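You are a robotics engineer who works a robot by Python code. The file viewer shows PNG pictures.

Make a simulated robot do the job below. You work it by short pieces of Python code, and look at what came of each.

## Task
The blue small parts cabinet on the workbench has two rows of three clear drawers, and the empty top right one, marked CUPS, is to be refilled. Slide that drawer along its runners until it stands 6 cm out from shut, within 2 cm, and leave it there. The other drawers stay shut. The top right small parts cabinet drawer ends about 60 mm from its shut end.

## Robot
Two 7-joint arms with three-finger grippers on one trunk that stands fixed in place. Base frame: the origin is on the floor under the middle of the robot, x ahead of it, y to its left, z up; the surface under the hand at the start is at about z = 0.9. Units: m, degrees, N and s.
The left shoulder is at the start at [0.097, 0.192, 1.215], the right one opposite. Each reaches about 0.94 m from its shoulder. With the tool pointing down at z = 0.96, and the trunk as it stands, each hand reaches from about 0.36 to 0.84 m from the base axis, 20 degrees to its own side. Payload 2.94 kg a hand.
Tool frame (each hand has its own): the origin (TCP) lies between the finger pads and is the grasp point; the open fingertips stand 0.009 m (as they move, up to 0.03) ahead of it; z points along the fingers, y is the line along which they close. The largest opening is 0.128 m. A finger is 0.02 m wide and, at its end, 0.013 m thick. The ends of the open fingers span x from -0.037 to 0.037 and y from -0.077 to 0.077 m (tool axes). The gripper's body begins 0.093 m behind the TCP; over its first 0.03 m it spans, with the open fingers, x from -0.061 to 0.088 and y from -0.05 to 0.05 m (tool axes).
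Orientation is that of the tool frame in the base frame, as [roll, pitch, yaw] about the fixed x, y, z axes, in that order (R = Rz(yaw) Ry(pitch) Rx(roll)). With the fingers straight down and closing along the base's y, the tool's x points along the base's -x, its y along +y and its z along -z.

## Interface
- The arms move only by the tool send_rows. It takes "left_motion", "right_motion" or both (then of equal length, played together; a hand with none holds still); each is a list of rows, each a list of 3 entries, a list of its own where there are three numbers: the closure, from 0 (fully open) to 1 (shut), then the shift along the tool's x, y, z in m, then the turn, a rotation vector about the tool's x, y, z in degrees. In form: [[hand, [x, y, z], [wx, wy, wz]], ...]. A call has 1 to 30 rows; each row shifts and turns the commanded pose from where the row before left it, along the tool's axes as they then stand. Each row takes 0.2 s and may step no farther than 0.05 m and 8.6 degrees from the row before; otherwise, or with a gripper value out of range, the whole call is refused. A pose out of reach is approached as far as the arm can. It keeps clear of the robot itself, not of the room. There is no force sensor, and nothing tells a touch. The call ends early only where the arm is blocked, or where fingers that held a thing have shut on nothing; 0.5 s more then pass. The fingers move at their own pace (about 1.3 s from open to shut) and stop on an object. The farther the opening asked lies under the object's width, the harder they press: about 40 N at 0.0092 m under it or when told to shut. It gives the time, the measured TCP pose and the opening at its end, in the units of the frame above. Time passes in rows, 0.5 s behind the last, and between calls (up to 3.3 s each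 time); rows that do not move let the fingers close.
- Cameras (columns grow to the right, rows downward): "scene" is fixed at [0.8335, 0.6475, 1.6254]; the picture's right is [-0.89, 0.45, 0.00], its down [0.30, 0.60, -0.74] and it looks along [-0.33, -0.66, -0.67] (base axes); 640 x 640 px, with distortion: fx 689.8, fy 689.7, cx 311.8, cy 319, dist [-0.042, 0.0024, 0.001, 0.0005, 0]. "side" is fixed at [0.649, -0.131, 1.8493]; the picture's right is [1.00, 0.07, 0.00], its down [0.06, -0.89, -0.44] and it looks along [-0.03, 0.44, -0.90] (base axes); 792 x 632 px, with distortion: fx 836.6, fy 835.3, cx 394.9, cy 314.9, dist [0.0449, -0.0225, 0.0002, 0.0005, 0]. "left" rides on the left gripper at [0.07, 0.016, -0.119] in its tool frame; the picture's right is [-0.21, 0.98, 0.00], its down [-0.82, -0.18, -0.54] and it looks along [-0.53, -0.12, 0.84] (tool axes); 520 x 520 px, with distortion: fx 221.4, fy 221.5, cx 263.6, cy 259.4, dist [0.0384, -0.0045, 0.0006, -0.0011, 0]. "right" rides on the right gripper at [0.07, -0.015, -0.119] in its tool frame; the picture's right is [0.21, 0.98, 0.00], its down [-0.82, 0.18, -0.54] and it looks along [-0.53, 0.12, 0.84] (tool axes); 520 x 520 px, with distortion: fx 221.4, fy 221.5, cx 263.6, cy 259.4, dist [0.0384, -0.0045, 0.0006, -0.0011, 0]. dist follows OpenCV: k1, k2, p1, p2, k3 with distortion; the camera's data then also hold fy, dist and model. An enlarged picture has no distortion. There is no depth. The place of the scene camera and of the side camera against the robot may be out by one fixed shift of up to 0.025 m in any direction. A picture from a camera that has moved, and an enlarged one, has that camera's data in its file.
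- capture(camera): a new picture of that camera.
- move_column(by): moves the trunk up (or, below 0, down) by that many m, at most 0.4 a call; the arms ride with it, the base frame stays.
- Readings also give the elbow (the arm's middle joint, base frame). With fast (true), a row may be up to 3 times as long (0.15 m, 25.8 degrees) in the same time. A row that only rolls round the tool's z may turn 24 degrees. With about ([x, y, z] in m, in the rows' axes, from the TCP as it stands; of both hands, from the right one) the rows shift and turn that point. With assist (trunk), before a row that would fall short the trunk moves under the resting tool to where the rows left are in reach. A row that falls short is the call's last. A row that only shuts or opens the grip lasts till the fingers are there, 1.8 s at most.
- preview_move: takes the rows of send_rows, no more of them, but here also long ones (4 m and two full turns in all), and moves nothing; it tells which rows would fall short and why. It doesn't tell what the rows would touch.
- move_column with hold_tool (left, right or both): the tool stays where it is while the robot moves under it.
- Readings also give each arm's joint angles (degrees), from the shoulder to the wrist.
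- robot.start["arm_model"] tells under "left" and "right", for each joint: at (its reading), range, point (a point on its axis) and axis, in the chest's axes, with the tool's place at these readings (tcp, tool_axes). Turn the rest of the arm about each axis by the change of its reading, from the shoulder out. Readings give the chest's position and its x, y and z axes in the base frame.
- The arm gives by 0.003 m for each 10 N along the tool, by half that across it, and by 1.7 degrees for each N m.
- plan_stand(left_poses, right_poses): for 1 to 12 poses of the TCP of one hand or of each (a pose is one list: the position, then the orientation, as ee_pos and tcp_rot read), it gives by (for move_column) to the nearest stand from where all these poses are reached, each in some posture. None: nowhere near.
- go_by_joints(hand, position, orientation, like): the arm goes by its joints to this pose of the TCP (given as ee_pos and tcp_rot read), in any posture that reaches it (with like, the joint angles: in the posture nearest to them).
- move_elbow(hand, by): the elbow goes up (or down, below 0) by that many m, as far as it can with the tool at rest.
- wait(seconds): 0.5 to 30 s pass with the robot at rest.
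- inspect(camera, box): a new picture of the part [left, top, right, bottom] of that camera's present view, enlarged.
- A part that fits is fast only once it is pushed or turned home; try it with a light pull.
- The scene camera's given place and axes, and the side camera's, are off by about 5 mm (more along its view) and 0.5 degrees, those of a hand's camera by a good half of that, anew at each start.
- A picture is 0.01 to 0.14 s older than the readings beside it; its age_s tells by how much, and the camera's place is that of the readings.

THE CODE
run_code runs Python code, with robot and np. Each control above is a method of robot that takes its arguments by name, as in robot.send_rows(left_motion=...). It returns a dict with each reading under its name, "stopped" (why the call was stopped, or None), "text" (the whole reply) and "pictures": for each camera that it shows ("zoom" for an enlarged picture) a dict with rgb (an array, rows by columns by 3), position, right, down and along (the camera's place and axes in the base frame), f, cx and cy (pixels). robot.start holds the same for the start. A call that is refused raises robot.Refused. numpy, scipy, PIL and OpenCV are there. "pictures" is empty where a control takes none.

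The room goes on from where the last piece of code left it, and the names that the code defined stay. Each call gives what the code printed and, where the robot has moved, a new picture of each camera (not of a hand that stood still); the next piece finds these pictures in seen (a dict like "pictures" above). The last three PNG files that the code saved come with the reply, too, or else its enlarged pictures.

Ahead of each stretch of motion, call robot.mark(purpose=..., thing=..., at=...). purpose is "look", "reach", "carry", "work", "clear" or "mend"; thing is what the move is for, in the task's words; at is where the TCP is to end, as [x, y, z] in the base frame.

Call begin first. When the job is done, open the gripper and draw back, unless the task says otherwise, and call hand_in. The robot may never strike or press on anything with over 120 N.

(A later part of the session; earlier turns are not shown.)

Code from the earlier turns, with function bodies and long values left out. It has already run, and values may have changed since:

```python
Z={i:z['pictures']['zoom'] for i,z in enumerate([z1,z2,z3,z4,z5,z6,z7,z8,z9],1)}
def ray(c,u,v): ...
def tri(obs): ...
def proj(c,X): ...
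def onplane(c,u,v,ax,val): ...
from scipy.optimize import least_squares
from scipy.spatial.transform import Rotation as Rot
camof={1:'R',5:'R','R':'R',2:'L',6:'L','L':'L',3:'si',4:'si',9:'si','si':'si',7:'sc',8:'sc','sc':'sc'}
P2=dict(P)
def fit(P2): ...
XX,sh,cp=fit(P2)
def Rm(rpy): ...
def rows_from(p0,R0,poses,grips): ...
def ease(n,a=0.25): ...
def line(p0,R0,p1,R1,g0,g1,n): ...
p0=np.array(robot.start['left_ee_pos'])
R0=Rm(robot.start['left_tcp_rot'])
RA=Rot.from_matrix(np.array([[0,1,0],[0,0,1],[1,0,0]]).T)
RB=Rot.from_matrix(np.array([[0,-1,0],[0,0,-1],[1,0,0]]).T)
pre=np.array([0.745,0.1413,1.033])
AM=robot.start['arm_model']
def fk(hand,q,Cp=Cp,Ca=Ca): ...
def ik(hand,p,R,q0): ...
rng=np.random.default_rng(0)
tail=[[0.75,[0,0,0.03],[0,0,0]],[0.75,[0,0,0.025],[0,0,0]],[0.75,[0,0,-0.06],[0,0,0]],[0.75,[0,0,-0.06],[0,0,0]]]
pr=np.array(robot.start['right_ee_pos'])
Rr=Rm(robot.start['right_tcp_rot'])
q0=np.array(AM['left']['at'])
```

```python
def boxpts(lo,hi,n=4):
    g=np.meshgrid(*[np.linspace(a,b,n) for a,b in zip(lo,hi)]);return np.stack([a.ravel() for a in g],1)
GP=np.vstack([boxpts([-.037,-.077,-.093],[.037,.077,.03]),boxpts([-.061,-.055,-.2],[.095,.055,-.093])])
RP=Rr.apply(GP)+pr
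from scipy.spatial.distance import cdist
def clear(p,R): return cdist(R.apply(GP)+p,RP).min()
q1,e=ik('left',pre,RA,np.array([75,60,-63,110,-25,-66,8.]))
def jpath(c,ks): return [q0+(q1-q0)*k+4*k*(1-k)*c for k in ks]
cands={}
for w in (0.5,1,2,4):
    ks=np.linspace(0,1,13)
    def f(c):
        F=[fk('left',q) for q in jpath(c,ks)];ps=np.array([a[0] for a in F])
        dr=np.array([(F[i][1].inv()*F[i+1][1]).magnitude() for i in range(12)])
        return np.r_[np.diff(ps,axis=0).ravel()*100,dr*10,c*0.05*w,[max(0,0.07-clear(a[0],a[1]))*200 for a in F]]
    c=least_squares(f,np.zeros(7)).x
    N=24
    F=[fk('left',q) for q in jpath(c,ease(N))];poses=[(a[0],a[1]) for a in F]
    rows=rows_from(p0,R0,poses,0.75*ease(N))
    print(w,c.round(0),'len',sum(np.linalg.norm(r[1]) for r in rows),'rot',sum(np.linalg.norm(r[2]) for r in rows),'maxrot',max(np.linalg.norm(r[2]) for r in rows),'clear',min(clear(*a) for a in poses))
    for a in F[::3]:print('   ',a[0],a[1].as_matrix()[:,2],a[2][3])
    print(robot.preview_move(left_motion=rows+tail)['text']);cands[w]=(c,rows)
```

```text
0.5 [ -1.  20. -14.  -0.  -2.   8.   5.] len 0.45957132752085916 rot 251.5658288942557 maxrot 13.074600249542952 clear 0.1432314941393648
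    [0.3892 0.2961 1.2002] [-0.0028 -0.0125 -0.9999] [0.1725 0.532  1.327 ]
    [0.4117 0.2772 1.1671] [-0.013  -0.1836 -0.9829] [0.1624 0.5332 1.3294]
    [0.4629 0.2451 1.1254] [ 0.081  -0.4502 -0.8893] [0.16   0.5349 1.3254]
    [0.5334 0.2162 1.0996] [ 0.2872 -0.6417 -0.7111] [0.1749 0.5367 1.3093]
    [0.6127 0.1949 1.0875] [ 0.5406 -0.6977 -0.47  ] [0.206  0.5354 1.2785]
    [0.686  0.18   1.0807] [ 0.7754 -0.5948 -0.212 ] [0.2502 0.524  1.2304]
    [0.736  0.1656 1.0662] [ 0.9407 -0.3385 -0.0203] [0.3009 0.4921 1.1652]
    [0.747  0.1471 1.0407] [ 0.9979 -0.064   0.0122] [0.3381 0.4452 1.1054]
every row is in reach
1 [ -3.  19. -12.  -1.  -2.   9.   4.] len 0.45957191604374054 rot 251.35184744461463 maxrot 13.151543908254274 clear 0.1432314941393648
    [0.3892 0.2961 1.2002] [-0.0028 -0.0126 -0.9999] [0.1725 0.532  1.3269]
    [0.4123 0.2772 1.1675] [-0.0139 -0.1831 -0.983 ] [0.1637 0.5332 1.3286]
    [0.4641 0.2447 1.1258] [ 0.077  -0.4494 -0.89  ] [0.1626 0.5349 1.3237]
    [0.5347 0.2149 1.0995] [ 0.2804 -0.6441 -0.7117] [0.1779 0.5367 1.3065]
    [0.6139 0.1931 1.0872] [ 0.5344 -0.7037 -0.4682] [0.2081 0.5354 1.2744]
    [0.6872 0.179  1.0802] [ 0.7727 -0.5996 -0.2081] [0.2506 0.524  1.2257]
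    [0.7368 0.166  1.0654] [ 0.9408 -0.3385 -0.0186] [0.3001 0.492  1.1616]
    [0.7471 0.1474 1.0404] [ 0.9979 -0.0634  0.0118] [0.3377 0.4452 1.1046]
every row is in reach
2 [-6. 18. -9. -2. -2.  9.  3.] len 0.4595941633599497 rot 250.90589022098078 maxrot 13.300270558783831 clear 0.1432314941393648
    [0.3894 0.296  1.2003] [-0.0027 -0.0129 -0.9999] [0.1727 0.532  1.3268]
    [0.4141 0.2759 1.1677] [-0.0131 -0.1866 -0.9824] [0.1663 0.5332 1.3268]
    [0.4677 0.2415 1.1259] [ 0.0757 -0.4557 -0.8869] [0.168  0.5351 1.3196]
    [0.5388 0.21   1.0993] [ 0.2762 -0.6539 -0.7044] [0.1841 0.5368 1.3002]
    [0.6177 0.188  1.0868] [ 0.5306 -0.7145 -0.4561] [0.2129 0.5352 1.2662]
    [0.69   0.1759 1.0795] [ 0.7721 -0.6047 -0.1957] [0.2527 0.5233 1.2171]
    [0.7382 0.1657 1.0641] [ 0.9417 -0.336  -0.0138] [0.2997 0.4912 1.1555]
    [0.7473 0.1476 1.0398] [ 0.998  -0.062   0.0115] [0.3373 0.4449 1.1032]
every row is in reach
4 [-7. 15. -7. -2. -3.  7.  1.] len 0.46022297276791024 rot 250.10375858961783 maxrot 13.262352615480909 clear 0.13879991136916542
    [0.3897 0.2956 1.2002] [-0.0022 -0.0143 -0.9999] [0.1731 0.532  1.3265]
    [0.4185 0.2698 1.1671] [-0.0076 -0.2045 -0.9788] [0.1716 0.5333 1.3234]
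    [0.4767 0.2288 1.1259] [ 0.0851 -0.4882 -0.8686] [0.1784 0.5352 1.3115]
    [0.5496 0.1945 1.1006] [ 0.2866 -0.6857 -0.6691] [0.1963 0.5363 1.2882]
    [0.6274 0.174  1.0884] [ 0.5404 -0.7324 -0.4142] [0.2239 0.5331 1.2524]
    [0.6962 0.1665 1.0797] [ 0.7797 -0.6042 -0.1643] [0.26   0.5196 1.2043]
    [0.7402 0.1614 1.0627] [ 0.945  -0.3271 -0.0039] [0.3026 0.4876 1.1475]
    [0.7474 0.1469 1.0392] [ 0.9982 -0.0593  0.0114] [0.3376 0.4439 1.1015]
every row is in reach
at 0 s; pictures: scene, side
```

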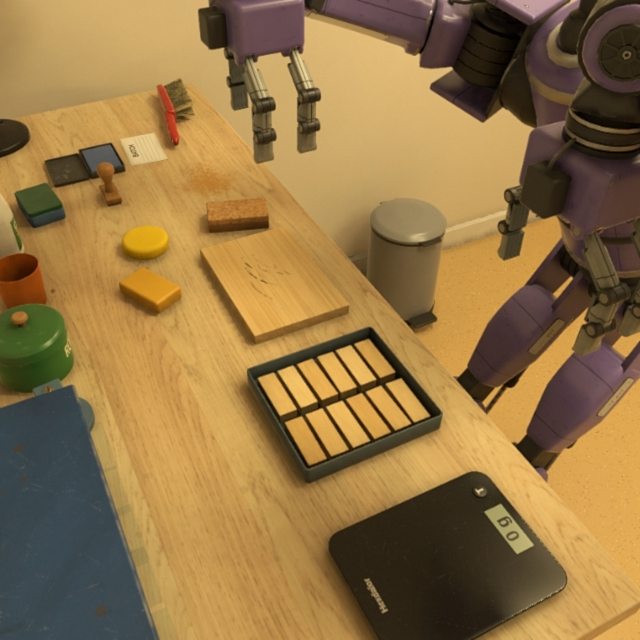

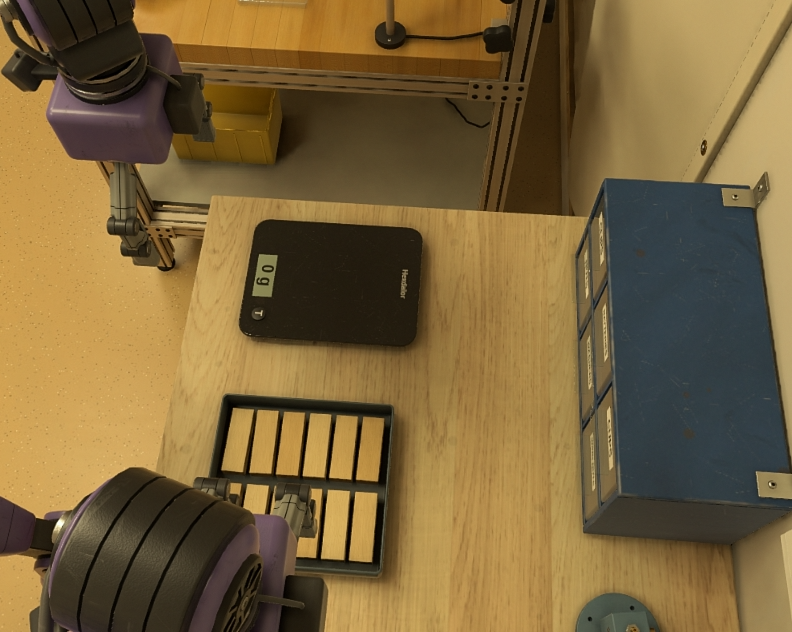

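```python
q1A=q1.copy();cA=cands[2][0]
candB={}
for g in ([96,64,-92,111,-22,-74,-153],[110,62,-110,111,-18,-78,-140],[88,64,-82,111,-23,-71,-160]):
    q1,e=ik('left',pre,RB,np.array(g,float));print(q1.round(0),e,fk('left',q1)[2][3])
    for w in (1,4):
        c=least_squares(f,np.zeros(7)).x
        N=24
        F=[fk('left',q) for q in jpath(c,ease(N))];poses=[(a[0],a[1]) for a in F]
        rows=rows_from(p0,R0,poses,0.75*ease(N))
        print(w,c.round(0),'len',sum(np.linalg.norm(r[1]) for r in rows),'rot',sum(np.linalg.norm(r[2]) for r in rows),'maxrot',max(np.linalg.norm(r[2]) for r in rows),'clear',min(clear(*a) for a in poses))
        print(robot.preview_move(left_motion=rows+tail)['text']);candB[(g[0],w)]=(q1,c,rows)
```

```text
[  96.   64.  -92.  111.  -22.  -74. -153.] 1.9014581759755153e-06 [0.3841 0.4173 1.1838]
1 [ -6.  20.  -7.   2. -12.   7.   0.] len 0.4595011481625624 rot 129.65935502936574 maxrot 7.3718088597261415 clear 0.12770339714507278
left hand would fall short: row 23, 24, 25, 26, 27, 28 (row 23: the arm would meet the robot's body; short by 0.009 m and 3.0 degrees; another posture of the arm reaches the last pose; with assist the robot looks for a place from which the rows are in reach)
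4 [-6. 17. -6. -0. -8.  7. -0.] len 0.45658284485090456 rot 131.49170654785797 maxrot 7.225426860311845 clear 0.12770339714507278
left hand would fall short: row 23, 24, 25, 26, 27, 28 (row 23: the arm would meet the robot's body; short by 0.009 m and 3.0 degrees; another posture of the arm reaches the last pose; with assist the robot looks for a place from which the rows are in reach)
[ 110.   62. -111.  110.  -18.  -78. -142.] 4.5513032808645555e-06 [0.4057 0.3895 1.2382]
1 [ -7.  23.  -4.   4. -16.   6.  -4.] len 0.45249523090872784 rot 129.30135669475334 maxrot 7.525890389243397 clear 0.12770340257266594
left hand would fall short: row 22, 23, 24, 25, 26, 27, 28 (row 22: the arm would meet the robot's body; short by 0.004 m and 1.0 degrees; another posture of the arm reaches the last pose; with assist the robot looks for a place from which the rows are in reach)
4 [ -5.  18.  -5.   1. -11.   6.  -2.] len 0.450382724712731 rot 131.23745596604502 maxrot 7.2967663901116655 clear 0.12765624827756972
left hand would fall short: row 22, 23, 24, 25, 26, 27, 28 (row 22: the arm would meet the robot's body; short by 0.004 m and 2.0 degrees; another posture of the arm reaches the last pose; with assist the robot looks for a place from which the rows are in reach)
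[  88.   64.  -82.  111.  -24.  -71. -160.] 2.771072263203171e-06 [0.3712 0.4264 1.1524]
1 [ -3.  20. -11.   2. -10.   7.   2.] len 0.46164301174050015 rot 130.38048370373548 maxrot 7.227535963408057 clear 0.12770336904727128
left hand would fall short: row 23, 24, 25, 26, 27, 28 (row 23: the arm would meet the robot's body; short by 0.009 m and 3.0 degrees; another posture of the arm reaches the last pose; with assist the robot looks for a place from which the rows are in reach)
4 [-6. 16. -7. -1. -7.  6.  0.] len 0.4586053990428119 rot 132.3136576359073 maxrot 7.2304402152525125 clear 0.12770336904727117
every row is in reach
at 0 s; pictures: scene, side
```

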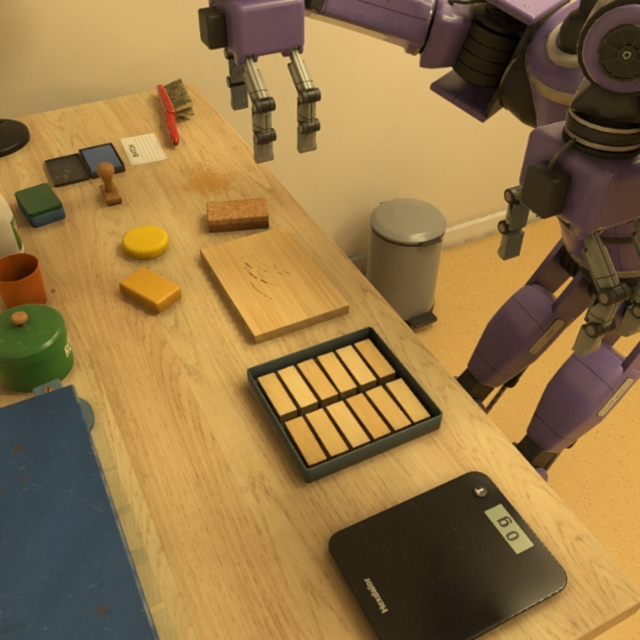

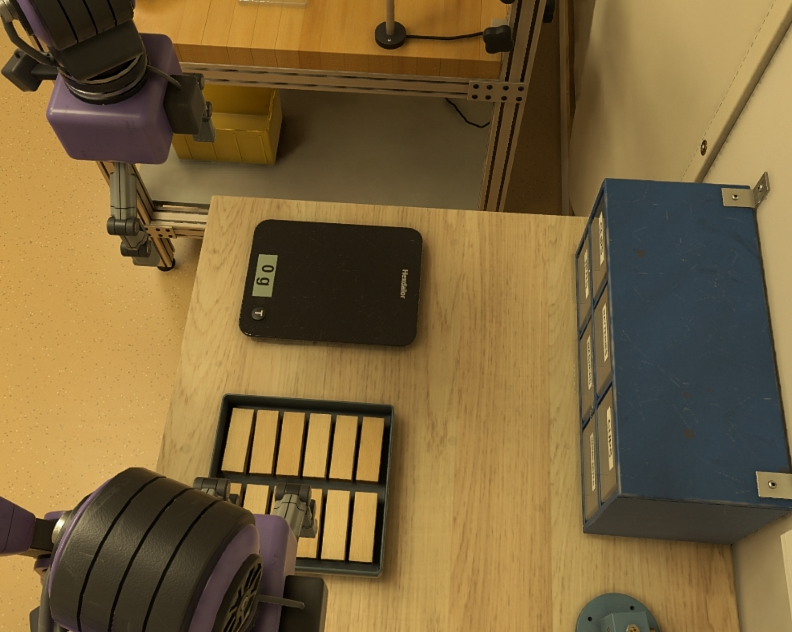

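```python
q1,cB,_=candB[(88,4)]
def mk(c,N=24,g=0.8):
    F=[fk('left',q) for q in jpath(c,ease(N))];poses=[(a[0],a[1]) for a in F]
    poses[-1]=(pre,RB)
    return rows_from(p0,R0,poses,g*ease(N)),poses
for d5 in (-10,-5,0,5,10,15,20,25,30,40):
    c=cB.copy();c[4]+=d5;c[6]-=d5
    rows,poses=mk(c)
    print(d5,round(sum(np.linalg.norm(r[2]) for r in rows)),round(max(np.linalg.norm(r[2]) for r in rows),1),robot.preview_move(left_motion=rows+tail)['text'][:130])
for up in (-8,-4,4,8,12,16):
    rows,poses=mk(cB)
    poses=[(p,Rot.from_rotvec(np.radians(up)*4*k*(1-k)*np.array([-0.7,-0.7,0]))*R) for (p,R),k in zip(poses,ease(24))]
    rows=rows_from(p0,R0,poses,0.8*ease(24))
    print('up',up,round(sum(np.linalg.norm(r[2]) for r in rows)),round(max(np.linalg.norm(r[2]) for r in rows),1),robot.preview_move(left_motion=rows+tail)['text'][:130])
```

```text
-10 133 7.3 left hand would fall short: row 23, 24, 25, 26, 27, 28 (row 23: the arm would meet the robot's body; short by 0.008 m and 3.0 degr
-5 132 7.3 left hand would fall short: row 23, 24, 25, 26, 27, 28 (row 23: the arm would meet the robot's body; short by 0.008 m and 3.0 degr
0 132 7.2 every row is in reach
5 134 7.2 left hand would fall short: row 23, 24, 25, 26, 27, 28 (row 23: the arm would meet the robot's body; short by 0.009 m and 3.0 degr
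10 137 7.3 left hand would fall short: row 22, 23, 24, 25, 26, 27, 28 (row 22: the arm would meet the robot's body; short by 0.003 m and 1.0 
15 141 7.4 left hand would fall short: row 22, 23, 24, 25, 26, 27, 28 (row 22: the arm would meet the robot's body; short by 0.005 m and 2.0 
20 146 7.9 every row is in reach
25 152 8.5 every row is in reach
30 158 9.1 left hand would fall short: row 22, 23, 24, 25, 26, 27, 28 (row 22: the arm would meet the robot's body; short by 0.014 m and 5.0 
40 173 10.6 left hand would fall short: row 20, 21, 22, 23, 24, 25, 26, 27, 28 (row 20: joint 5 at its end (1 is at the shoulder); short by 0.
up -8 130 7.6 left hand would fall short: row 23, 24, 25, 26, 27, 28 (row 23: joint 5 at its end (1 is at the shoulder); short by 0.009 m and 4.
up -4 131 7.4 left hand would fall short: row 23, 24, 25, 26, 27, 28 (row 23: joint 5 at its end (1 is at the shoulder); short by 0.009 m and 3.
up 4 134 7.2 every row is in reach
up 8 136 7.3 every row is in reach
up 12 139 7.7 every row is in reach
up 16 142 8.1 every row is in reach
at 0 s; pictures: scene, side
```

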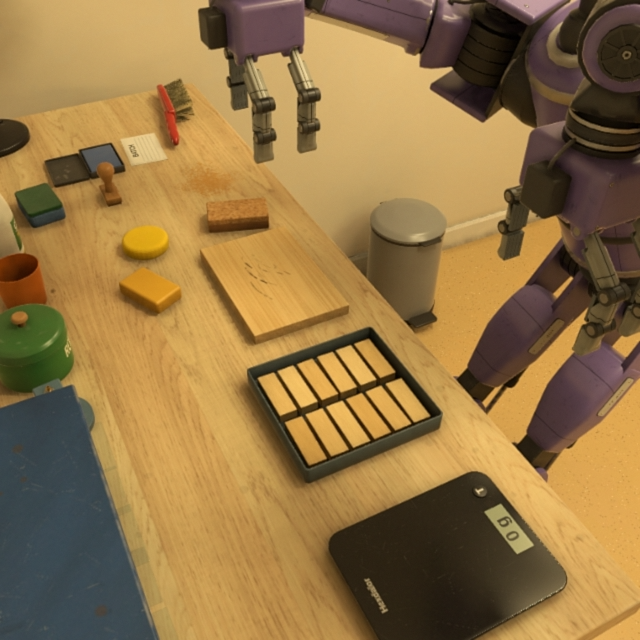

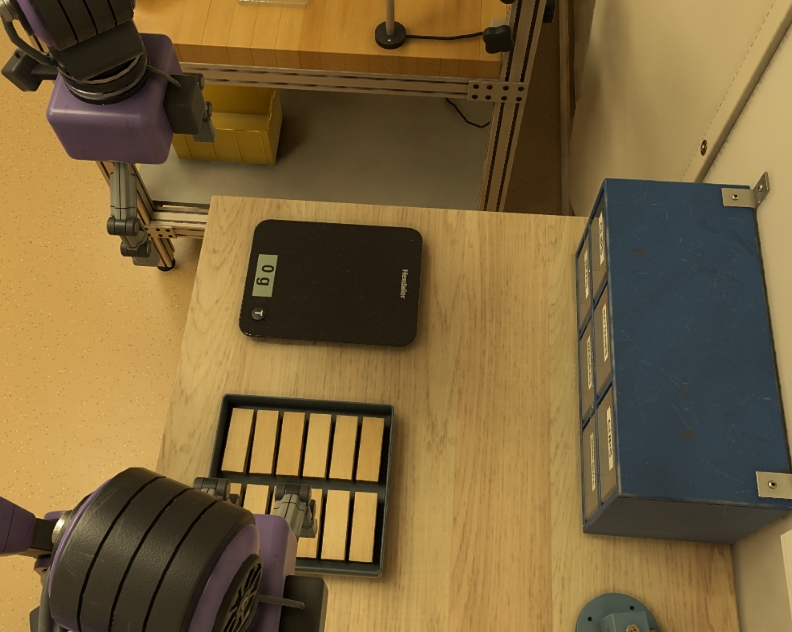

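```python
rows,poses=mk(cB)
poses=[(p,Rot.from_rotvec(np.radians(10)*4*k*(1-k)*np.array([-0.7,-0.7,0]))*R) for (p,R),k in zip(poses,ease(24))]
rows=rows_from(p0,R0,poses,0.8*ease(24))
print('clear',min(clear(*a) for a in poses),'minz',min((R.apply(GP)+p)[:,2].min() for p,R in poses),'maxx',max((R.apply(GP)+p)[:,0].max() for p,R in poses))
t=robot.preview_move(left_motion=rows+tail)['text'];print(t)
if t.startswith('every'):
    robot.mark(purpose='reach',thing='tab of the top right drawer, marked CUPS',at=pre.tolist())
    r=robot.send_rows(left_motion=rows);print(r['text'])
```

```text
clear 0.1277033928389815 minz 0.956 maxx 0.7863963680596426
every row is in reach
t: 5.5
left_ee_pos: [0.7463, 0.1415, 1.0332]
left_tcp_rot: [-89.8, 0.2, -90.0]
left_grip_width: 0.0255
left_joint angles: [79.7, 62.3, -70.1, 110.3, -25.0, -68.0, -166.7]
left_elbow: [0.3554, 0.43, 1.1164]
right_ee_pos: [0.5299, -0.0755, 1.2377]
right_tcp_rot: [179.9, 0.0, 179.9]
right_grip_width: 0.1278
right_joint angles: [122.1, 58.8, -52.9, 97.2, -71.9, 115.3, -107.4]
right_elbow: [0.4127, -0.3529, 1.3241]
left joints allow a turn about the tool's z of: [10.0, -320.0]
trunk travel left (down, up): [-0.424, 0.123]
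chest position: [0.052, -0.0004, 1.2142]
chest axes: [[0.8911, 0.0, -0.4537], [0.0, 1.0, -0.0001], [0.4537, 0.0, 0.8911]]
at 5 s; pictures: scene, left, side
```

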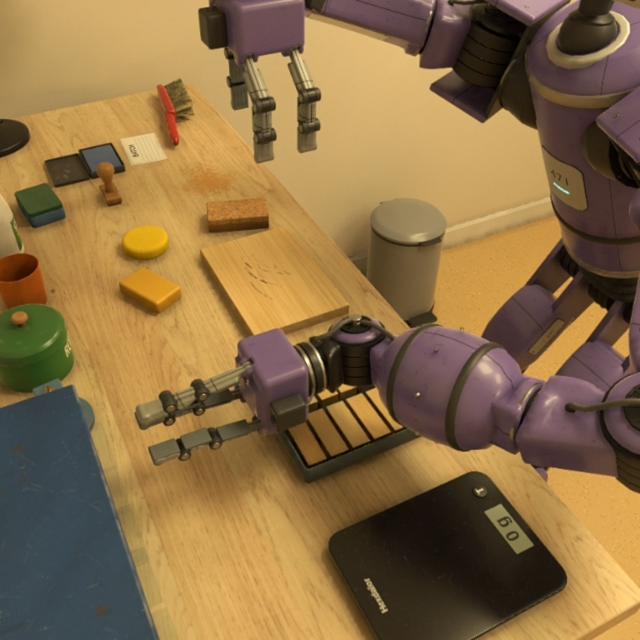

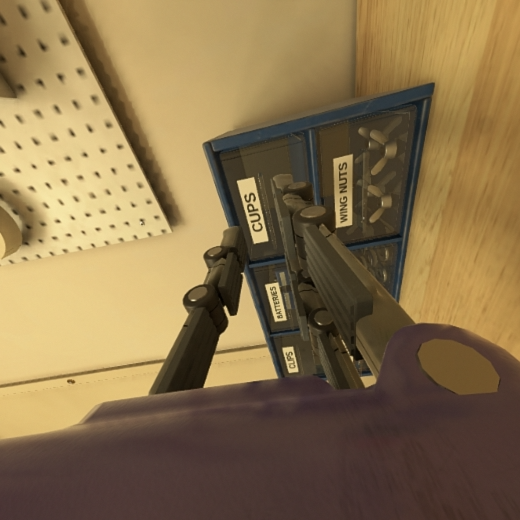

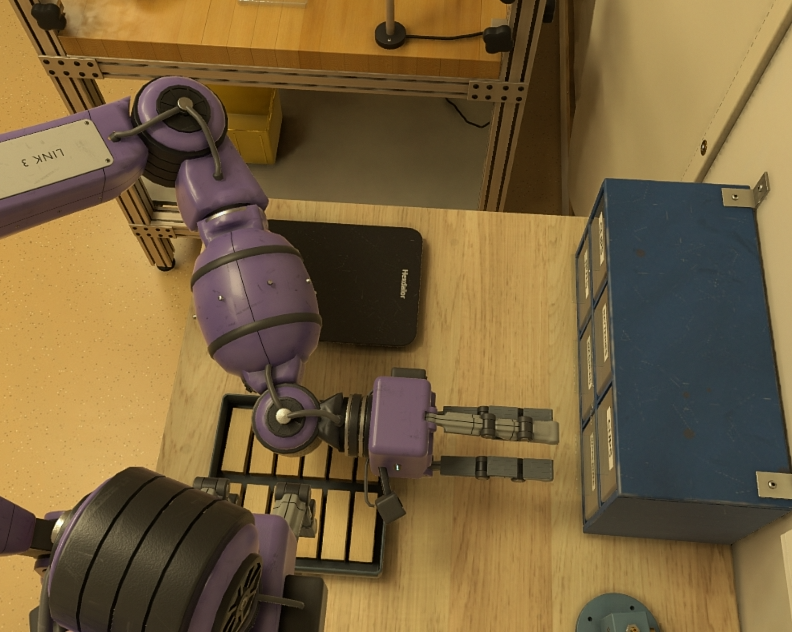

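```python
Z[10]=robot.inspect(camera='side',box=[500,385,650,505])['pictures']['zoom']
Z[11]=robot.inspect(camera='left',box=[190,125,360,295])['pictures']['zoom']
Z[12]=robot.inspect(camera='scene',box=[60,365,200,505])['pictures']['zoom']
for i in (10,11,12):print({a:b for a,b in Z[i].items() if a!='rgb'})
for k in ('topFR','cups00','cups01','cups10','cups11','tabF0','tabF1','tabB0'):print(k,proj(Z[11],XX[k]))
```

```text
{'position': array([ 0.649 , -0.131 ,  1.8493]), 'right': array([0.9975, 0.0711, 0.    ]), 'down': array([ 0.0638, -0.8947, -0.4422]), 'along': array([-0.0315,  0.4411, -0.8969]), 'f': 4413.0, 'cx': -550.0, 'cy': -368.8, 'age_s': 0.042}
{'position': array([0.6265, 0.0709, 1.0179]), 'right': array([ 0.0022,  0.2151, -0.9766]), 'down': array([-0.5406,  0.8219,  0.1798]), 'along': array([0.8413, 0.5275, 0.1181]), 'f': 681.5, 'cx': 225.0, 'cy': 409.4, 'age_s': 0.047}
{'position': array([0.8335, 0.6475, 1.6254]), 'right': array([-0.8947,  0.4468,  0.    ]), 'down': array([ 0.299 ,  0.5987, -0.7431]), 'along': array([-0.332 , -0.6648, -0.6692]), 'f': 3105.4, 'cx': 1143.8, 'cy': -205.8, 'age_s': 0.041}
topFR [40.8237 49.5489]
cups00 [182.0615 152.7006]
cups01 [130.2611 163.7315]
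cups10 [230.0411 346.6763]
cups11 [185.0964 353.4001]
tabF0 [202.2298 152.2373]
tabF1 [251.2019 370.9159]
tabB0 [198.2497 139.7315]
at 5 s; pictures: 054_zoom.png, 055_zoom.png, 056_zoom.png
```

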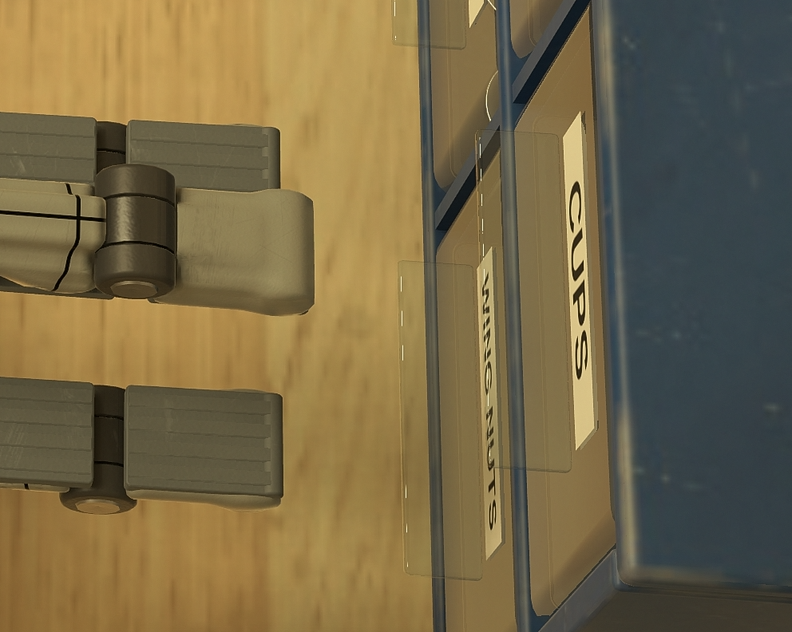

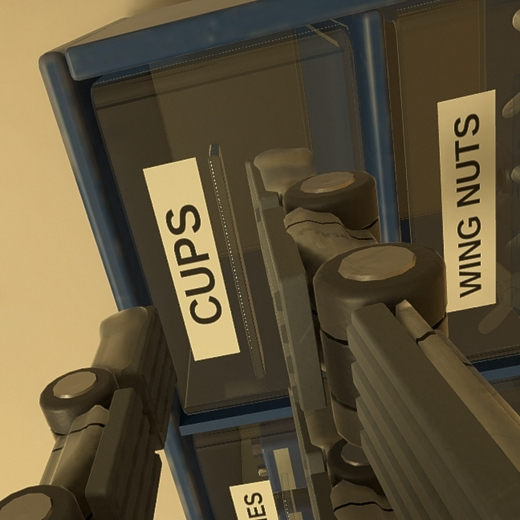

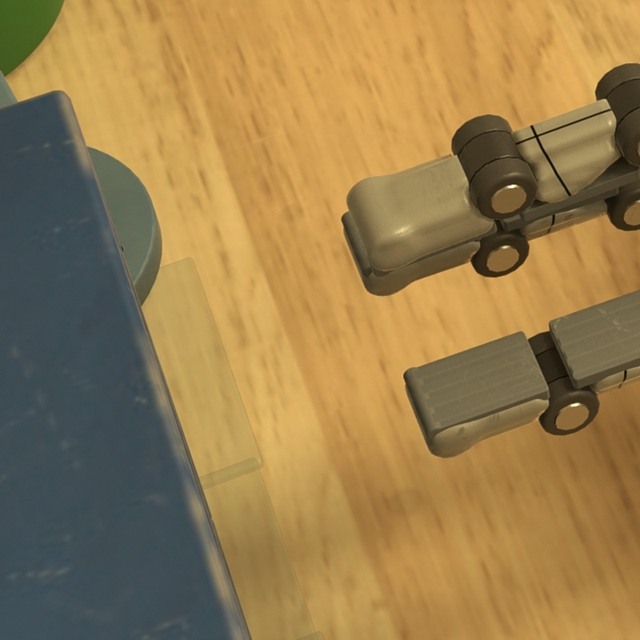

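```python
camof.update({10:'si',11:'L',12:'sc'})
P3={k:list(v) for k,v in P2.items()}
for k,uv in {'topFR':(40,58),'cups00':(195,157),'cups01':(143,168),'cups10':(240,353),'cups11':(194,360),'w00':(495,89),'w01':(438,101),'w10':(496,303),'w11':(448,311),'tabF0':(214,155),'tabF1':(259,377),'tabB0':(211,145)}.items():P3[k].append((11,)+uv)
P3['tabF0']+=[(10,487,467),(12,190,257)];P3['tabF1']+=[(10,476,130),(12,262,464)];P3['tabB0']+=[(10,571,472)]
P3['fA+']=[(10,276,127),(12,427,430)]
P3['fB+']=[(10,278,394),(12,363,272)]
P3['fB-']=[(10,280,497),(12,343,215),(11,248,160)]
def fit2(P2):
    names=list(P2)
    X0=np.array([tri([(Z[i],u,v) for i,u,v in P2[k]])[0] for k in names])
    cams=sorted(set(camof.values()))
    def res(x):
        sh=x[:3];cp=x[3:3+6*len(cams)].reshape(-1,6);X=x[3+6*len(cams):].reshape(-1,3);r=[]
        for j,k in enumerate(names):
            for i,u,v in P2[k]:
                c=camof[i];ci=cams.index(c);p,d=ray(Z[i],u,v);A=np.array([Z[i]['right'],Z[i]['down'],Z[i]['along']]).T
                p=p+A@cp[ci,:3]+(sh if c in('sc','si') else 0);d=Rot.from_rotvec(A@cp[ci,3:]).apply(d)
                w=X[j]-p;w/=np.linalg.norm(w)
                r+=list(np.cross(w,d)/max(1.5/Z[i]['f'],0.0007))
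        for ci,c in enumerate(cams):
            s=1 if c in('sc','si') else .6
            r+=list(cp[ci,:3]/(0.0035*s))+list(cp[ci,3:]/np.radians(0.35*s))
        r+=list(sh/0.015)
        for k in ('fA+','fB+','fB-'): r.append((X[names.index(k)][2]-(1.0332-0.0128))/0.001)
        r.append(((X[names.index('fA+')][1]+X[names.index('fB-')][1])/2-0.1415)/0.001)
        return np.array(r)
    o=least_squares(res,np.r_[np.zeros(3+6*len(cams)),X0.ravel()],loss='soft_l1')
    x=o.x;print('shift',x[:3],'cost',o.cost)
    cp=x[3:3+6*len(cams)].reshape(-1,6)
    for c,p in zip(cams,cp):print(c,p[:3],np.degrees(p[3:]))
    X=x[3+6*len(cams):].reshape(-1,3)
    for k,p in zip(names,X):print(k,p)
    return dict(zip(names,X)),x[:3],dict(zip(cams,cp))
XX,sh,cp=fit2(P3)
```

```text
shift [-0.0113  0.0007 -0.0032] cost 21.258067008151336
L [-0.0003 -0.0012  0.002 ] [ 0.0975  0.2763 -0.1115]
R [ 0.0005 -0.0014  0.0006] [ 0.1792 -0.1188 -0.2134]
sc [-0.0003 -0.0002  0.0002] [-0.1049  0.161   0.0758]
si [-0.0006 -0.0004  0.0004] [-0.0441 -0.2925  0.1484]
topFR [0.826  0.0783 1.0674]
botFR [0.826  0.0795 0.9003]
cups00 [0.8267 0.1115 1.0354]
cups01 [0.8272 0.1114 1.0505]
cups10 [0.8266 0.1744 1.0353]
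cups11 [0.8266 0.1736 1.0506]
w00 [0.8265 0.1112 0.9537]
w01 [0.8271 0.1113 0.9684]
w10 [0.8265 0.1739 0.9535]
w11 [0.8269 0.1735 0.9683]
tabF0 [0.8112 0.1089 1.0294]
tabF1 [0.8112 0.1761 1.0296]
tabB0 [0.8266 0.1091 1.0302]
tare [0.4297 0.3164 0.9162]
botFL [0.8268 0.4377 0.9002]
topFL [0.8287 0.4396 1.0638]
clips00 [0.8255 0.3444 1.0356]
clips10 [0.8263 0.4065 1.035 ]
clips11 [0.8268 0.4066 1.0503]
clips01 [0.8276 0.3449 1.0495]
nuts10 [0.8271 0.4068 0.9525]
nuts11 [0.8268 0.406  0.9697]
boxNL [0.4062 0.2041 0.9263]
boxNR [0.407  0.0144 0.9267]
boxFL [0.6065 0.2042 0.9271]
fA+ [0.7738 0.1774 1.0206]
fB+ [0.7738 0.1234 1.02  ]
fB- [0.7735 0.1034 1.0202]
at 5 s; pictures: none, as the robot has not moved
```

```python
def straight(d,g,n,a=0.4):
    s=np.diff(np.r_[0,ease(n,a)]);return [[g,(np.array(d)*k).tolist(),[0,0,0]] for k in s]
robot.mark(purpose='reach',thing='tab of the top right drawer, marked CUPS',at=[0.7935,0.143,1.030])
r=robot.send_rows(left_motion=straight([-0.0018,0.0033,0.0475],0.8,6));print(r['text'])
Z[13]=robot.inspect(camera='side',box=[500,385,650,505])['pictures']['zoom']
Z[14]=robot.inspect(camera='left',box=[190,125,360,295])['pictures']['zoom']
Z[15]=robot.inspect(camera='scene',box=[60,365,200,505])['pictures']['zoom']
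```

```text
t: 6.9
left_ee_pos: [0.7913, 0.1426, 1.0308]
left_tcp_rot: [-89.8, 0.1, -90.0]
left_grip_width: 0.0255
left_joint angles: [84.6, 59.8, -73.7, 100.6, -24.1, -62.6, -162.9]
left_elbow: [0.3746, 0.413, 1.1244]
right_ee_pos: [0.53, -0.0756, 1.2374]
right_tcp_rot: [180.0, 0.0, 179.9]
right_grip_width: 0.1278
right_joint angles: [122.1, 58.8, -52.9, 97.2, -71.9, 115.3, -107.4]
right_elbow: [0.4127, -0.3529, 1.3241]
left joints allow a turn about the tool's z of: [10.0, -340.0]
trunk travel left (down, up): [-0.424, 0.123]
chest position: [0.0521, -0.0005, 1.2141]
chest axes: [[0.8911, 0.0, -0.4539], [0.0, 1.0, 0.0], [0.4539, 0.0, 0.8911]]
at 7 s; pictures: scene, left, side, 058_zoom.png, 059_zoom.png, 060_zoom.png
```

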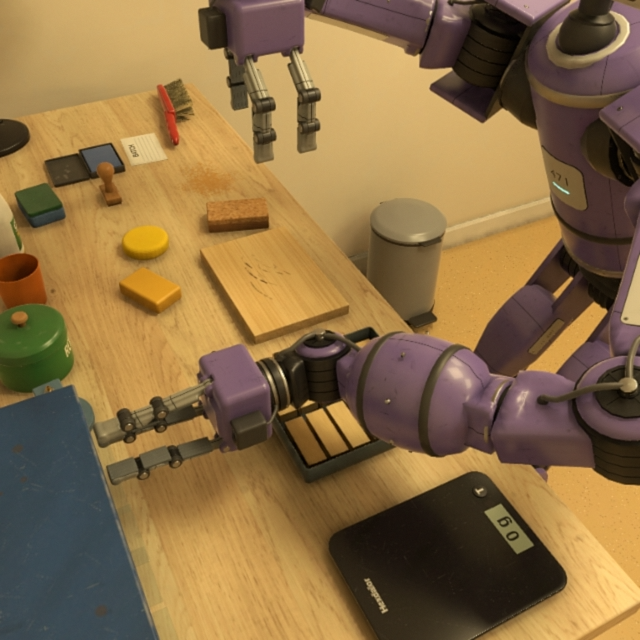

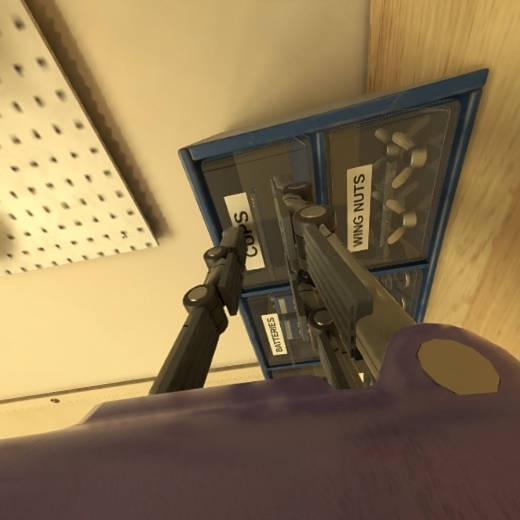

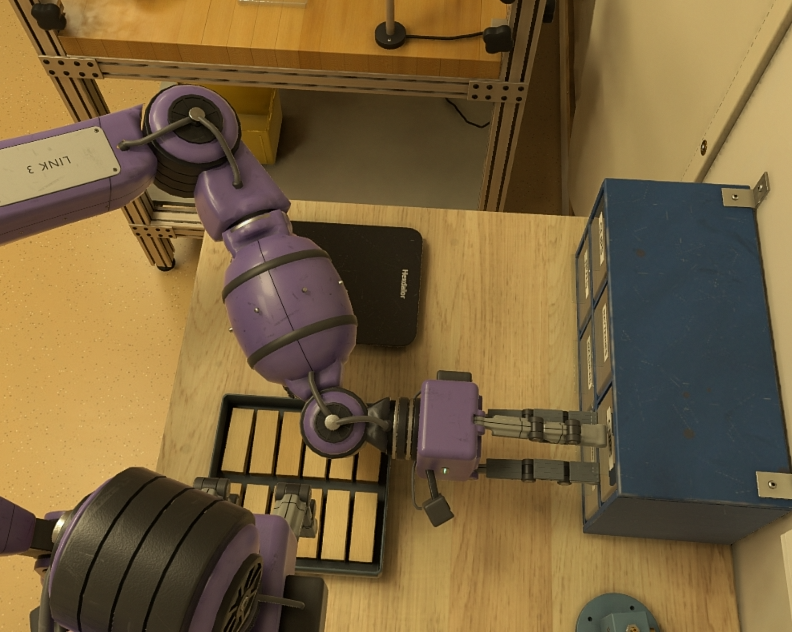

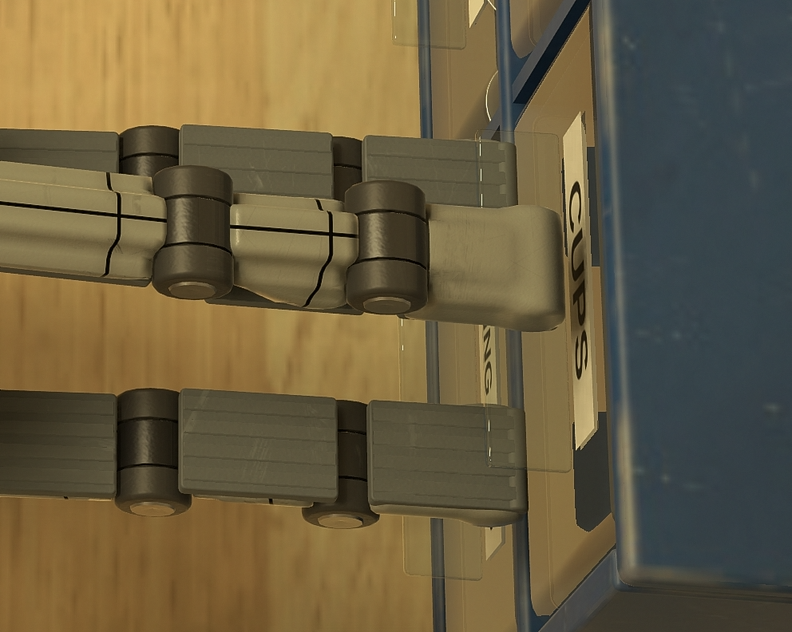

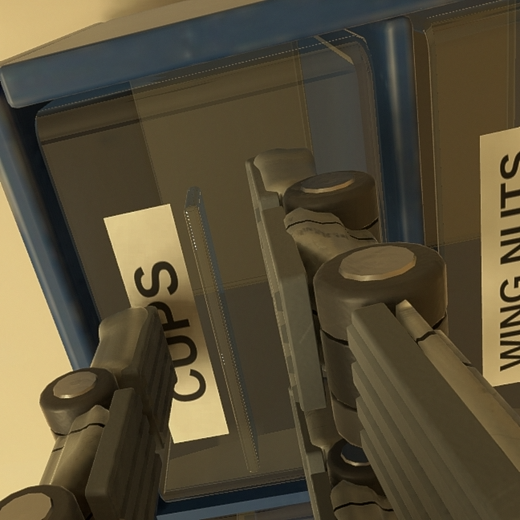

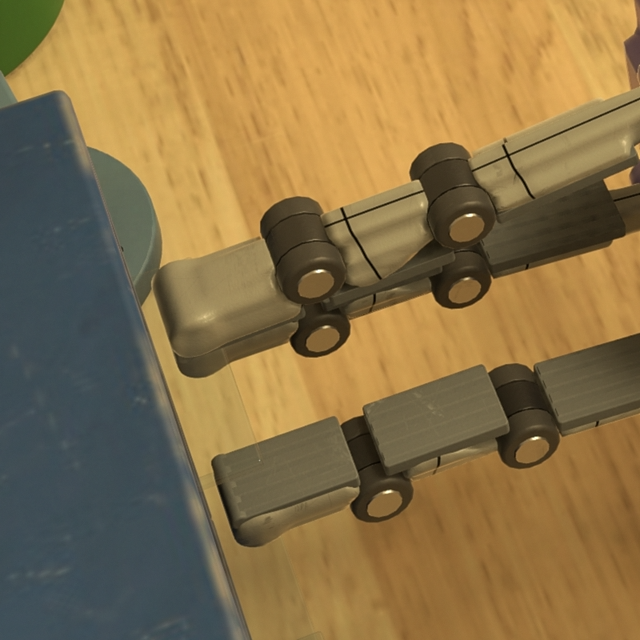

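```python
robot.mark(purpose='reach',thing='tab of the top right drawer, marked CUPS',at=[0.794,0.143,1.030])
r=robot.send_rows(left_motion=[[0.87,[0,0.0005,0.0017],[0,0,0]],[0.94,[0,0.0002,0.0008],[0,0,0]],[1.0,[0,0,0],[0,0,0]]]);print(r['text'])
Z[16]=robot.inspect(camera='side',box=[500,385,650,505])['pictures']['zoom']
Z[17]=robot.inspect(camera='left',box=[190,125,360,295])['pictures']['zoom']
```

```text
t: 8.0
left_ee_pos: [0.7962, 0.143, 1.0303]
left_tcp_rot: [-89.8, 0.1, -90.0]
left_grip_width: 0.0024
left_joint angles: [84.7, 59.5, -73.6, 99.9, -24.1, -62.2, -162.8]
left_elbow: [0.3764, 0.4107, 1.1241]
right_ee_pos: [0.5301, -0.0756, 1.2374]
right_tcp_rot: [179.9, 0.0, 179.9]
right_grip_width: 0.1278
right_joint angles: [122.1, 58.8, -52.9, 97.2, -71.9, 115.3, -107.4]
right_elbow: [0.4127, -0.3529, 1.3241]
left joints allow a turn about the tool's z of: [10.0, -340.0]
trunk travel left (down, up): [-0.424, 0.123]
chest position: [0.0521, -0.0005, 1.2141]
chest axes: [[0.8911, 0.0, -0.4539], [0.0, 1.0, 0.0], [0.4539, 0.0, 0.8911]]
at 8 s; pictures: scene, left, side, 063_zoom.png, 064_zoom.png
```

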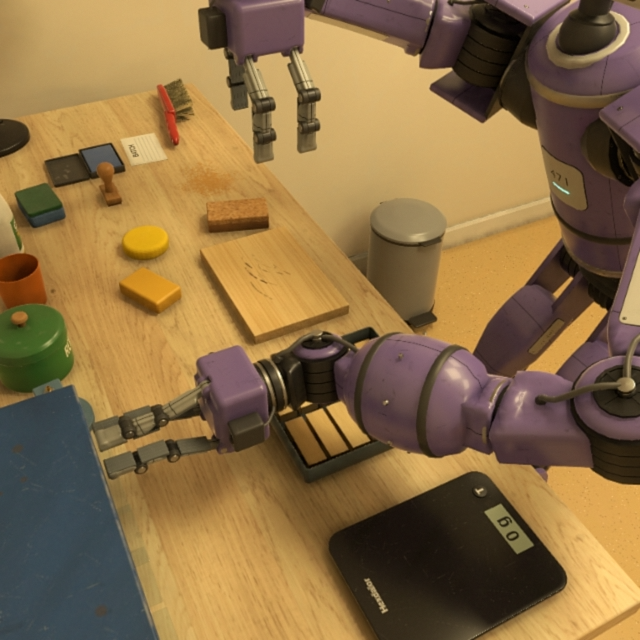

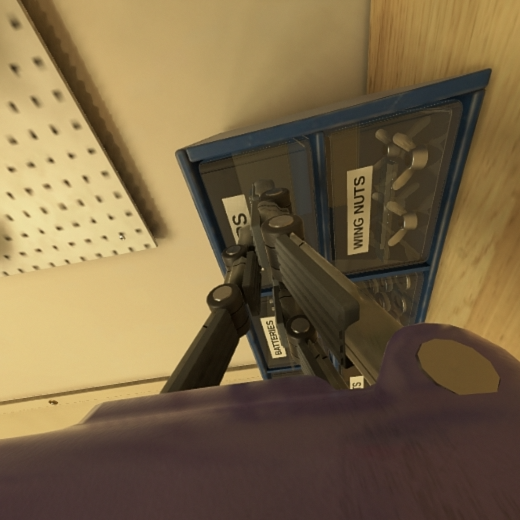

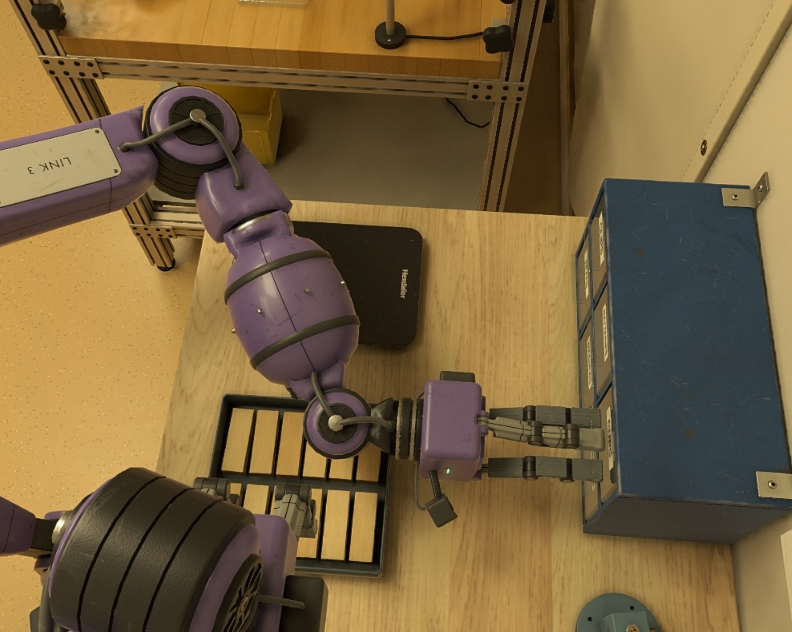

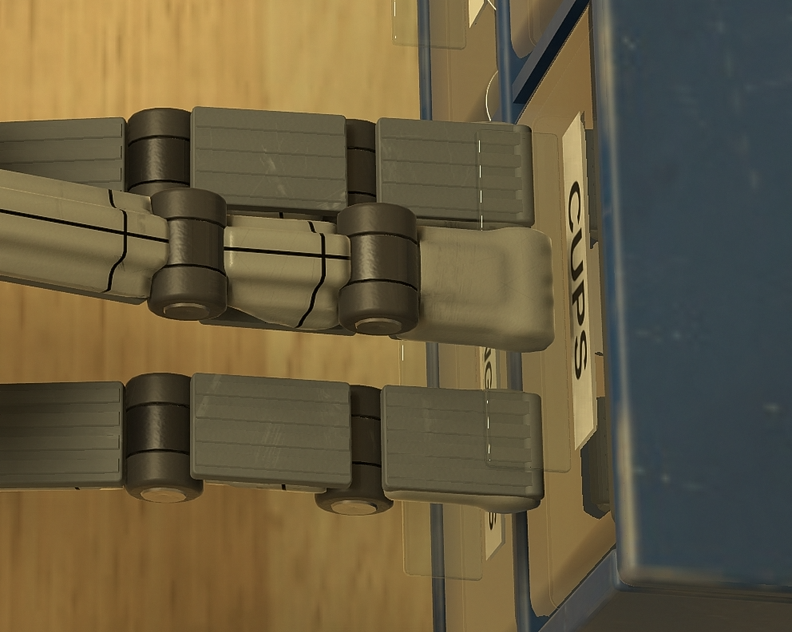

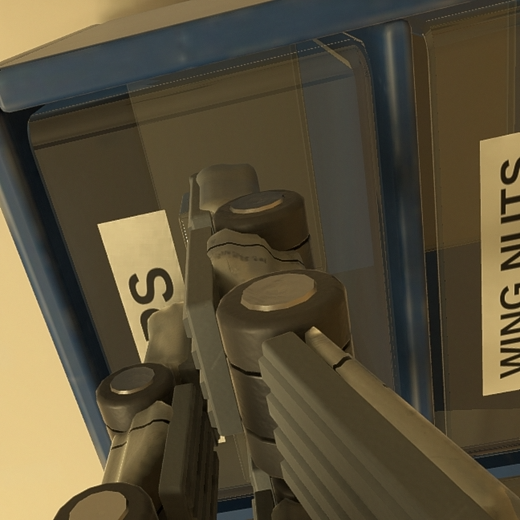

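```python
rows=straight([0,0,-0.060],1.0,10)
t=robot.preview_move(left_motion=rows)['text'];print(t)
if t.startswith('every'):
    robot.mark(purpose='work',thing='top right drawer, marked CUPS',at=[0.735,0.143,1.030])
    r=robot.send_rows(left_motion=rows);print(r['text'])
    Z[18]=robot.inspect(camera='side',box=[500,385,650,505])['pictures']['zoom']
    Z[19]=robot.inspect(camera='scene',box=[60,365,200,505])['pictures']['zoom']
```

```text
every row is in reach
t: 10.3
left_ee_pos: [0.7359, 0.1431, 1.0294]
left_tcp_rot: [-89.9, 0.1, -90.0]
left_grip_width: 0.0024
left_joint angles: [81.3, 63.5, -73.7, 112.0, -25.3, -69.9, -164.3]
left_elbow: [0.3573, 0.4334, 1.1254]
right_ee_pos: [0.5301, -0.0757, 1.2374]
right_tcp_rot: [179.9, 0.0, 179.9]
right_grip_width: 0.1278
right_joint angles: [122.1, 58.8, -52.9, 97.2, -71.9, 115.3, -107.4]
right_elbow: [0.4127, -0.3529, 1.3241]
left joints allow a turn about the tool's z of: [10.0, -330.0]
trunk travel left (down, up): [-0.424, 0.123]
chest position: [0.0522, -0.0006, 1.2141]
chest axes: [[0.891, 0.0, -0.4539], [0.0, 1.0, 0.0], [0.4539, 0.0, 0.891]]
at 10 s; pictures: scene, left, side, 068_zoom.png, 069_zoom.png
```

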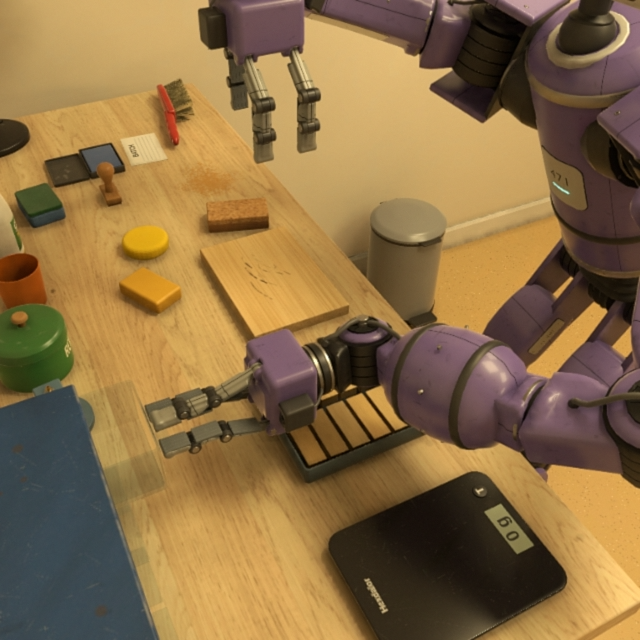

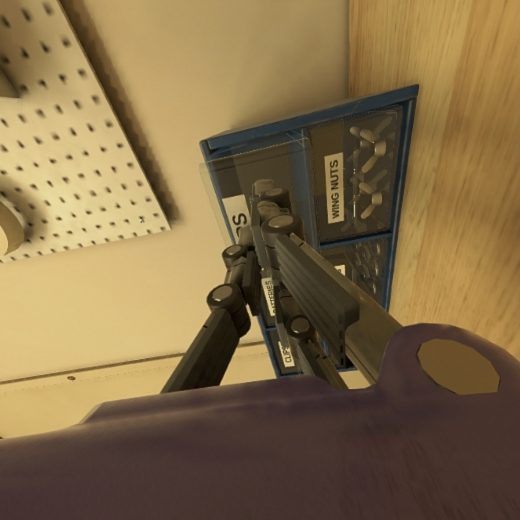

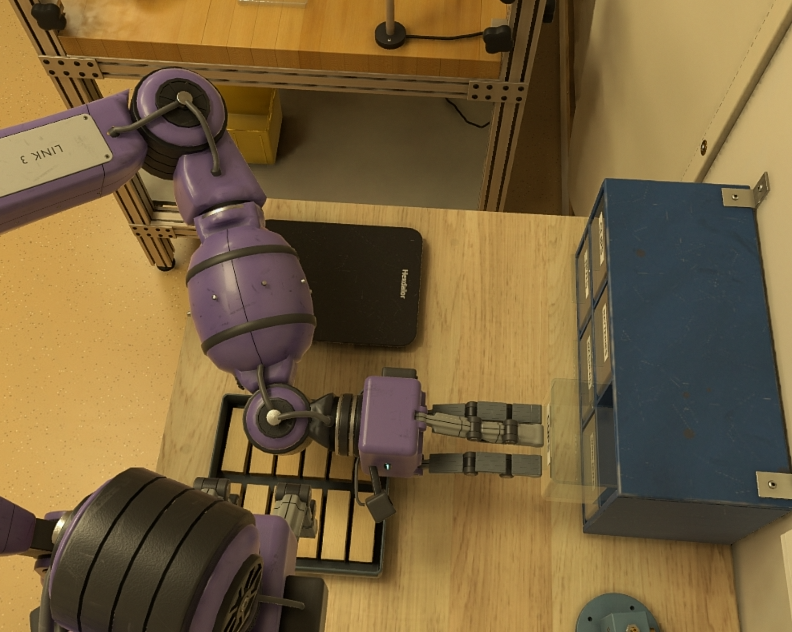

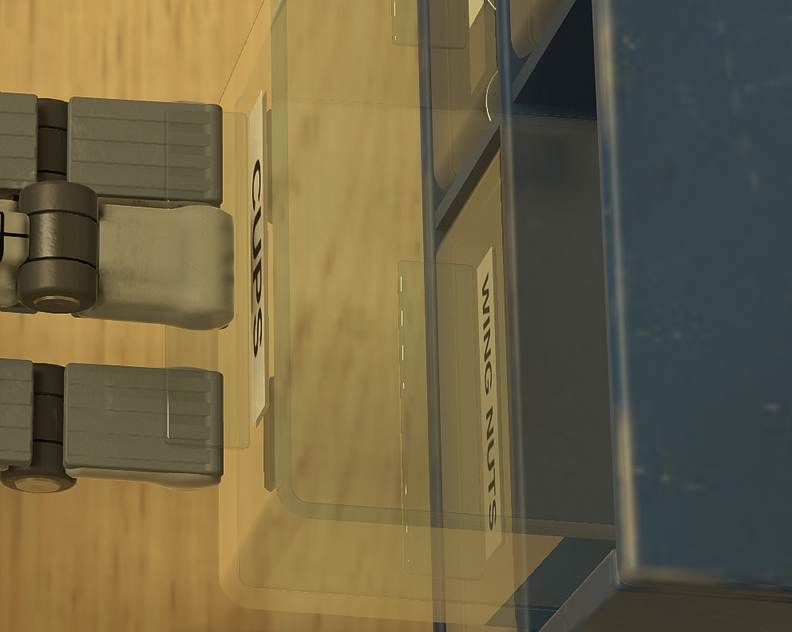

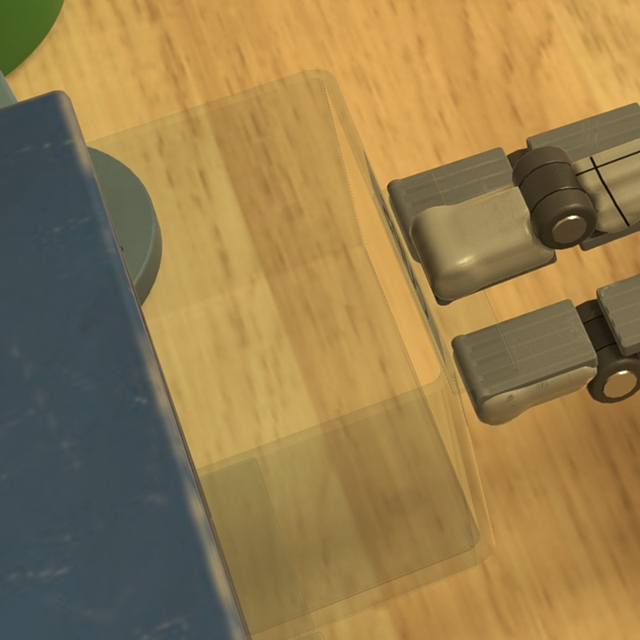

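```python
zt=1.030-sh[2]
trav=onplane(Z[10],571,472,2,zt)-onplane(Z[18],249,449,2,zt);print('travel',trav)
n=8;s=ease(n,0.4);back=np.diff(np.r_[0,s])*0.065;up=np.diff(np.r_[0,s**2])*0.03
rows=[[0.75,[0,0,0],[0,0,0]]]+[[float(max(0,0.75*(1-(i+1)/6))),[0,-float(up[i]),-float(back[i])],[0,0,0]] for i in range(n)]
t=robot.preview_move(left_motion=rows)['text'];print(t)
if t.startswith('every') and abs(trav[0]-0.06)<0.006:
    robot.mark(purpose='clear',thing='top right drawer, marked CUPS',at=[0.670,0.143,1.060])
    r=robot.send_rows(left_motion=rows);print(r['text'])
    Z[20]=robot.inspect(camera='side',box=[500,385,650,505])['pictures']['zoom']
    Z[21]=robot.inspect(camera='side',box=[500,160,792,560])['pictures']['zoom']
    Z[22]=robot.inspect(camera='left',box=[190,80,470,360])['pictures']['zoom']
```

```text
travel [ 0.0605 -0.0001  0.    ]
every row is in reach
t: 13.2
left_ee_pos: [0.671, 0.1432, 1.0587]
left_tcp_rot: [-90.1, 0.0, -90.2]
left_grip_width: 0.1281
left_joint angles: [83.6, 69.1, -77.6, 126.1, -23.4, -79.4, -165.1]
left_elbow: [0.3425, 0.455, 1.1542]
right_ee_pos: [0.53, -0.0756, 1.2372]
right_tcp_rot: [179.9, 0.0, 179.9]
right_grip_width: 0.1278
right_joint angles: [121.8, 58.8, -53.0, 97.3, -72.0, 115.1, -107.4]
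right_elbow: [0.4113, -0.3563, 1.3221]
left joints allow a turn about the tool's z of: [10.0, -350.0]
trunk travel left (down, up): [-0.424, 0.123]
chest position: [0.052, -0.001, 1.2165]
chest axes: [[0.8921, 0.0, -0.4518], [0.0, 1.0, 0.0001], [0.4518, 0.0, 0.8921]]
at 13 s; pictures: scene, left, side, 073_zoom.png, 074_zoom.png, 075_zoom.png
```

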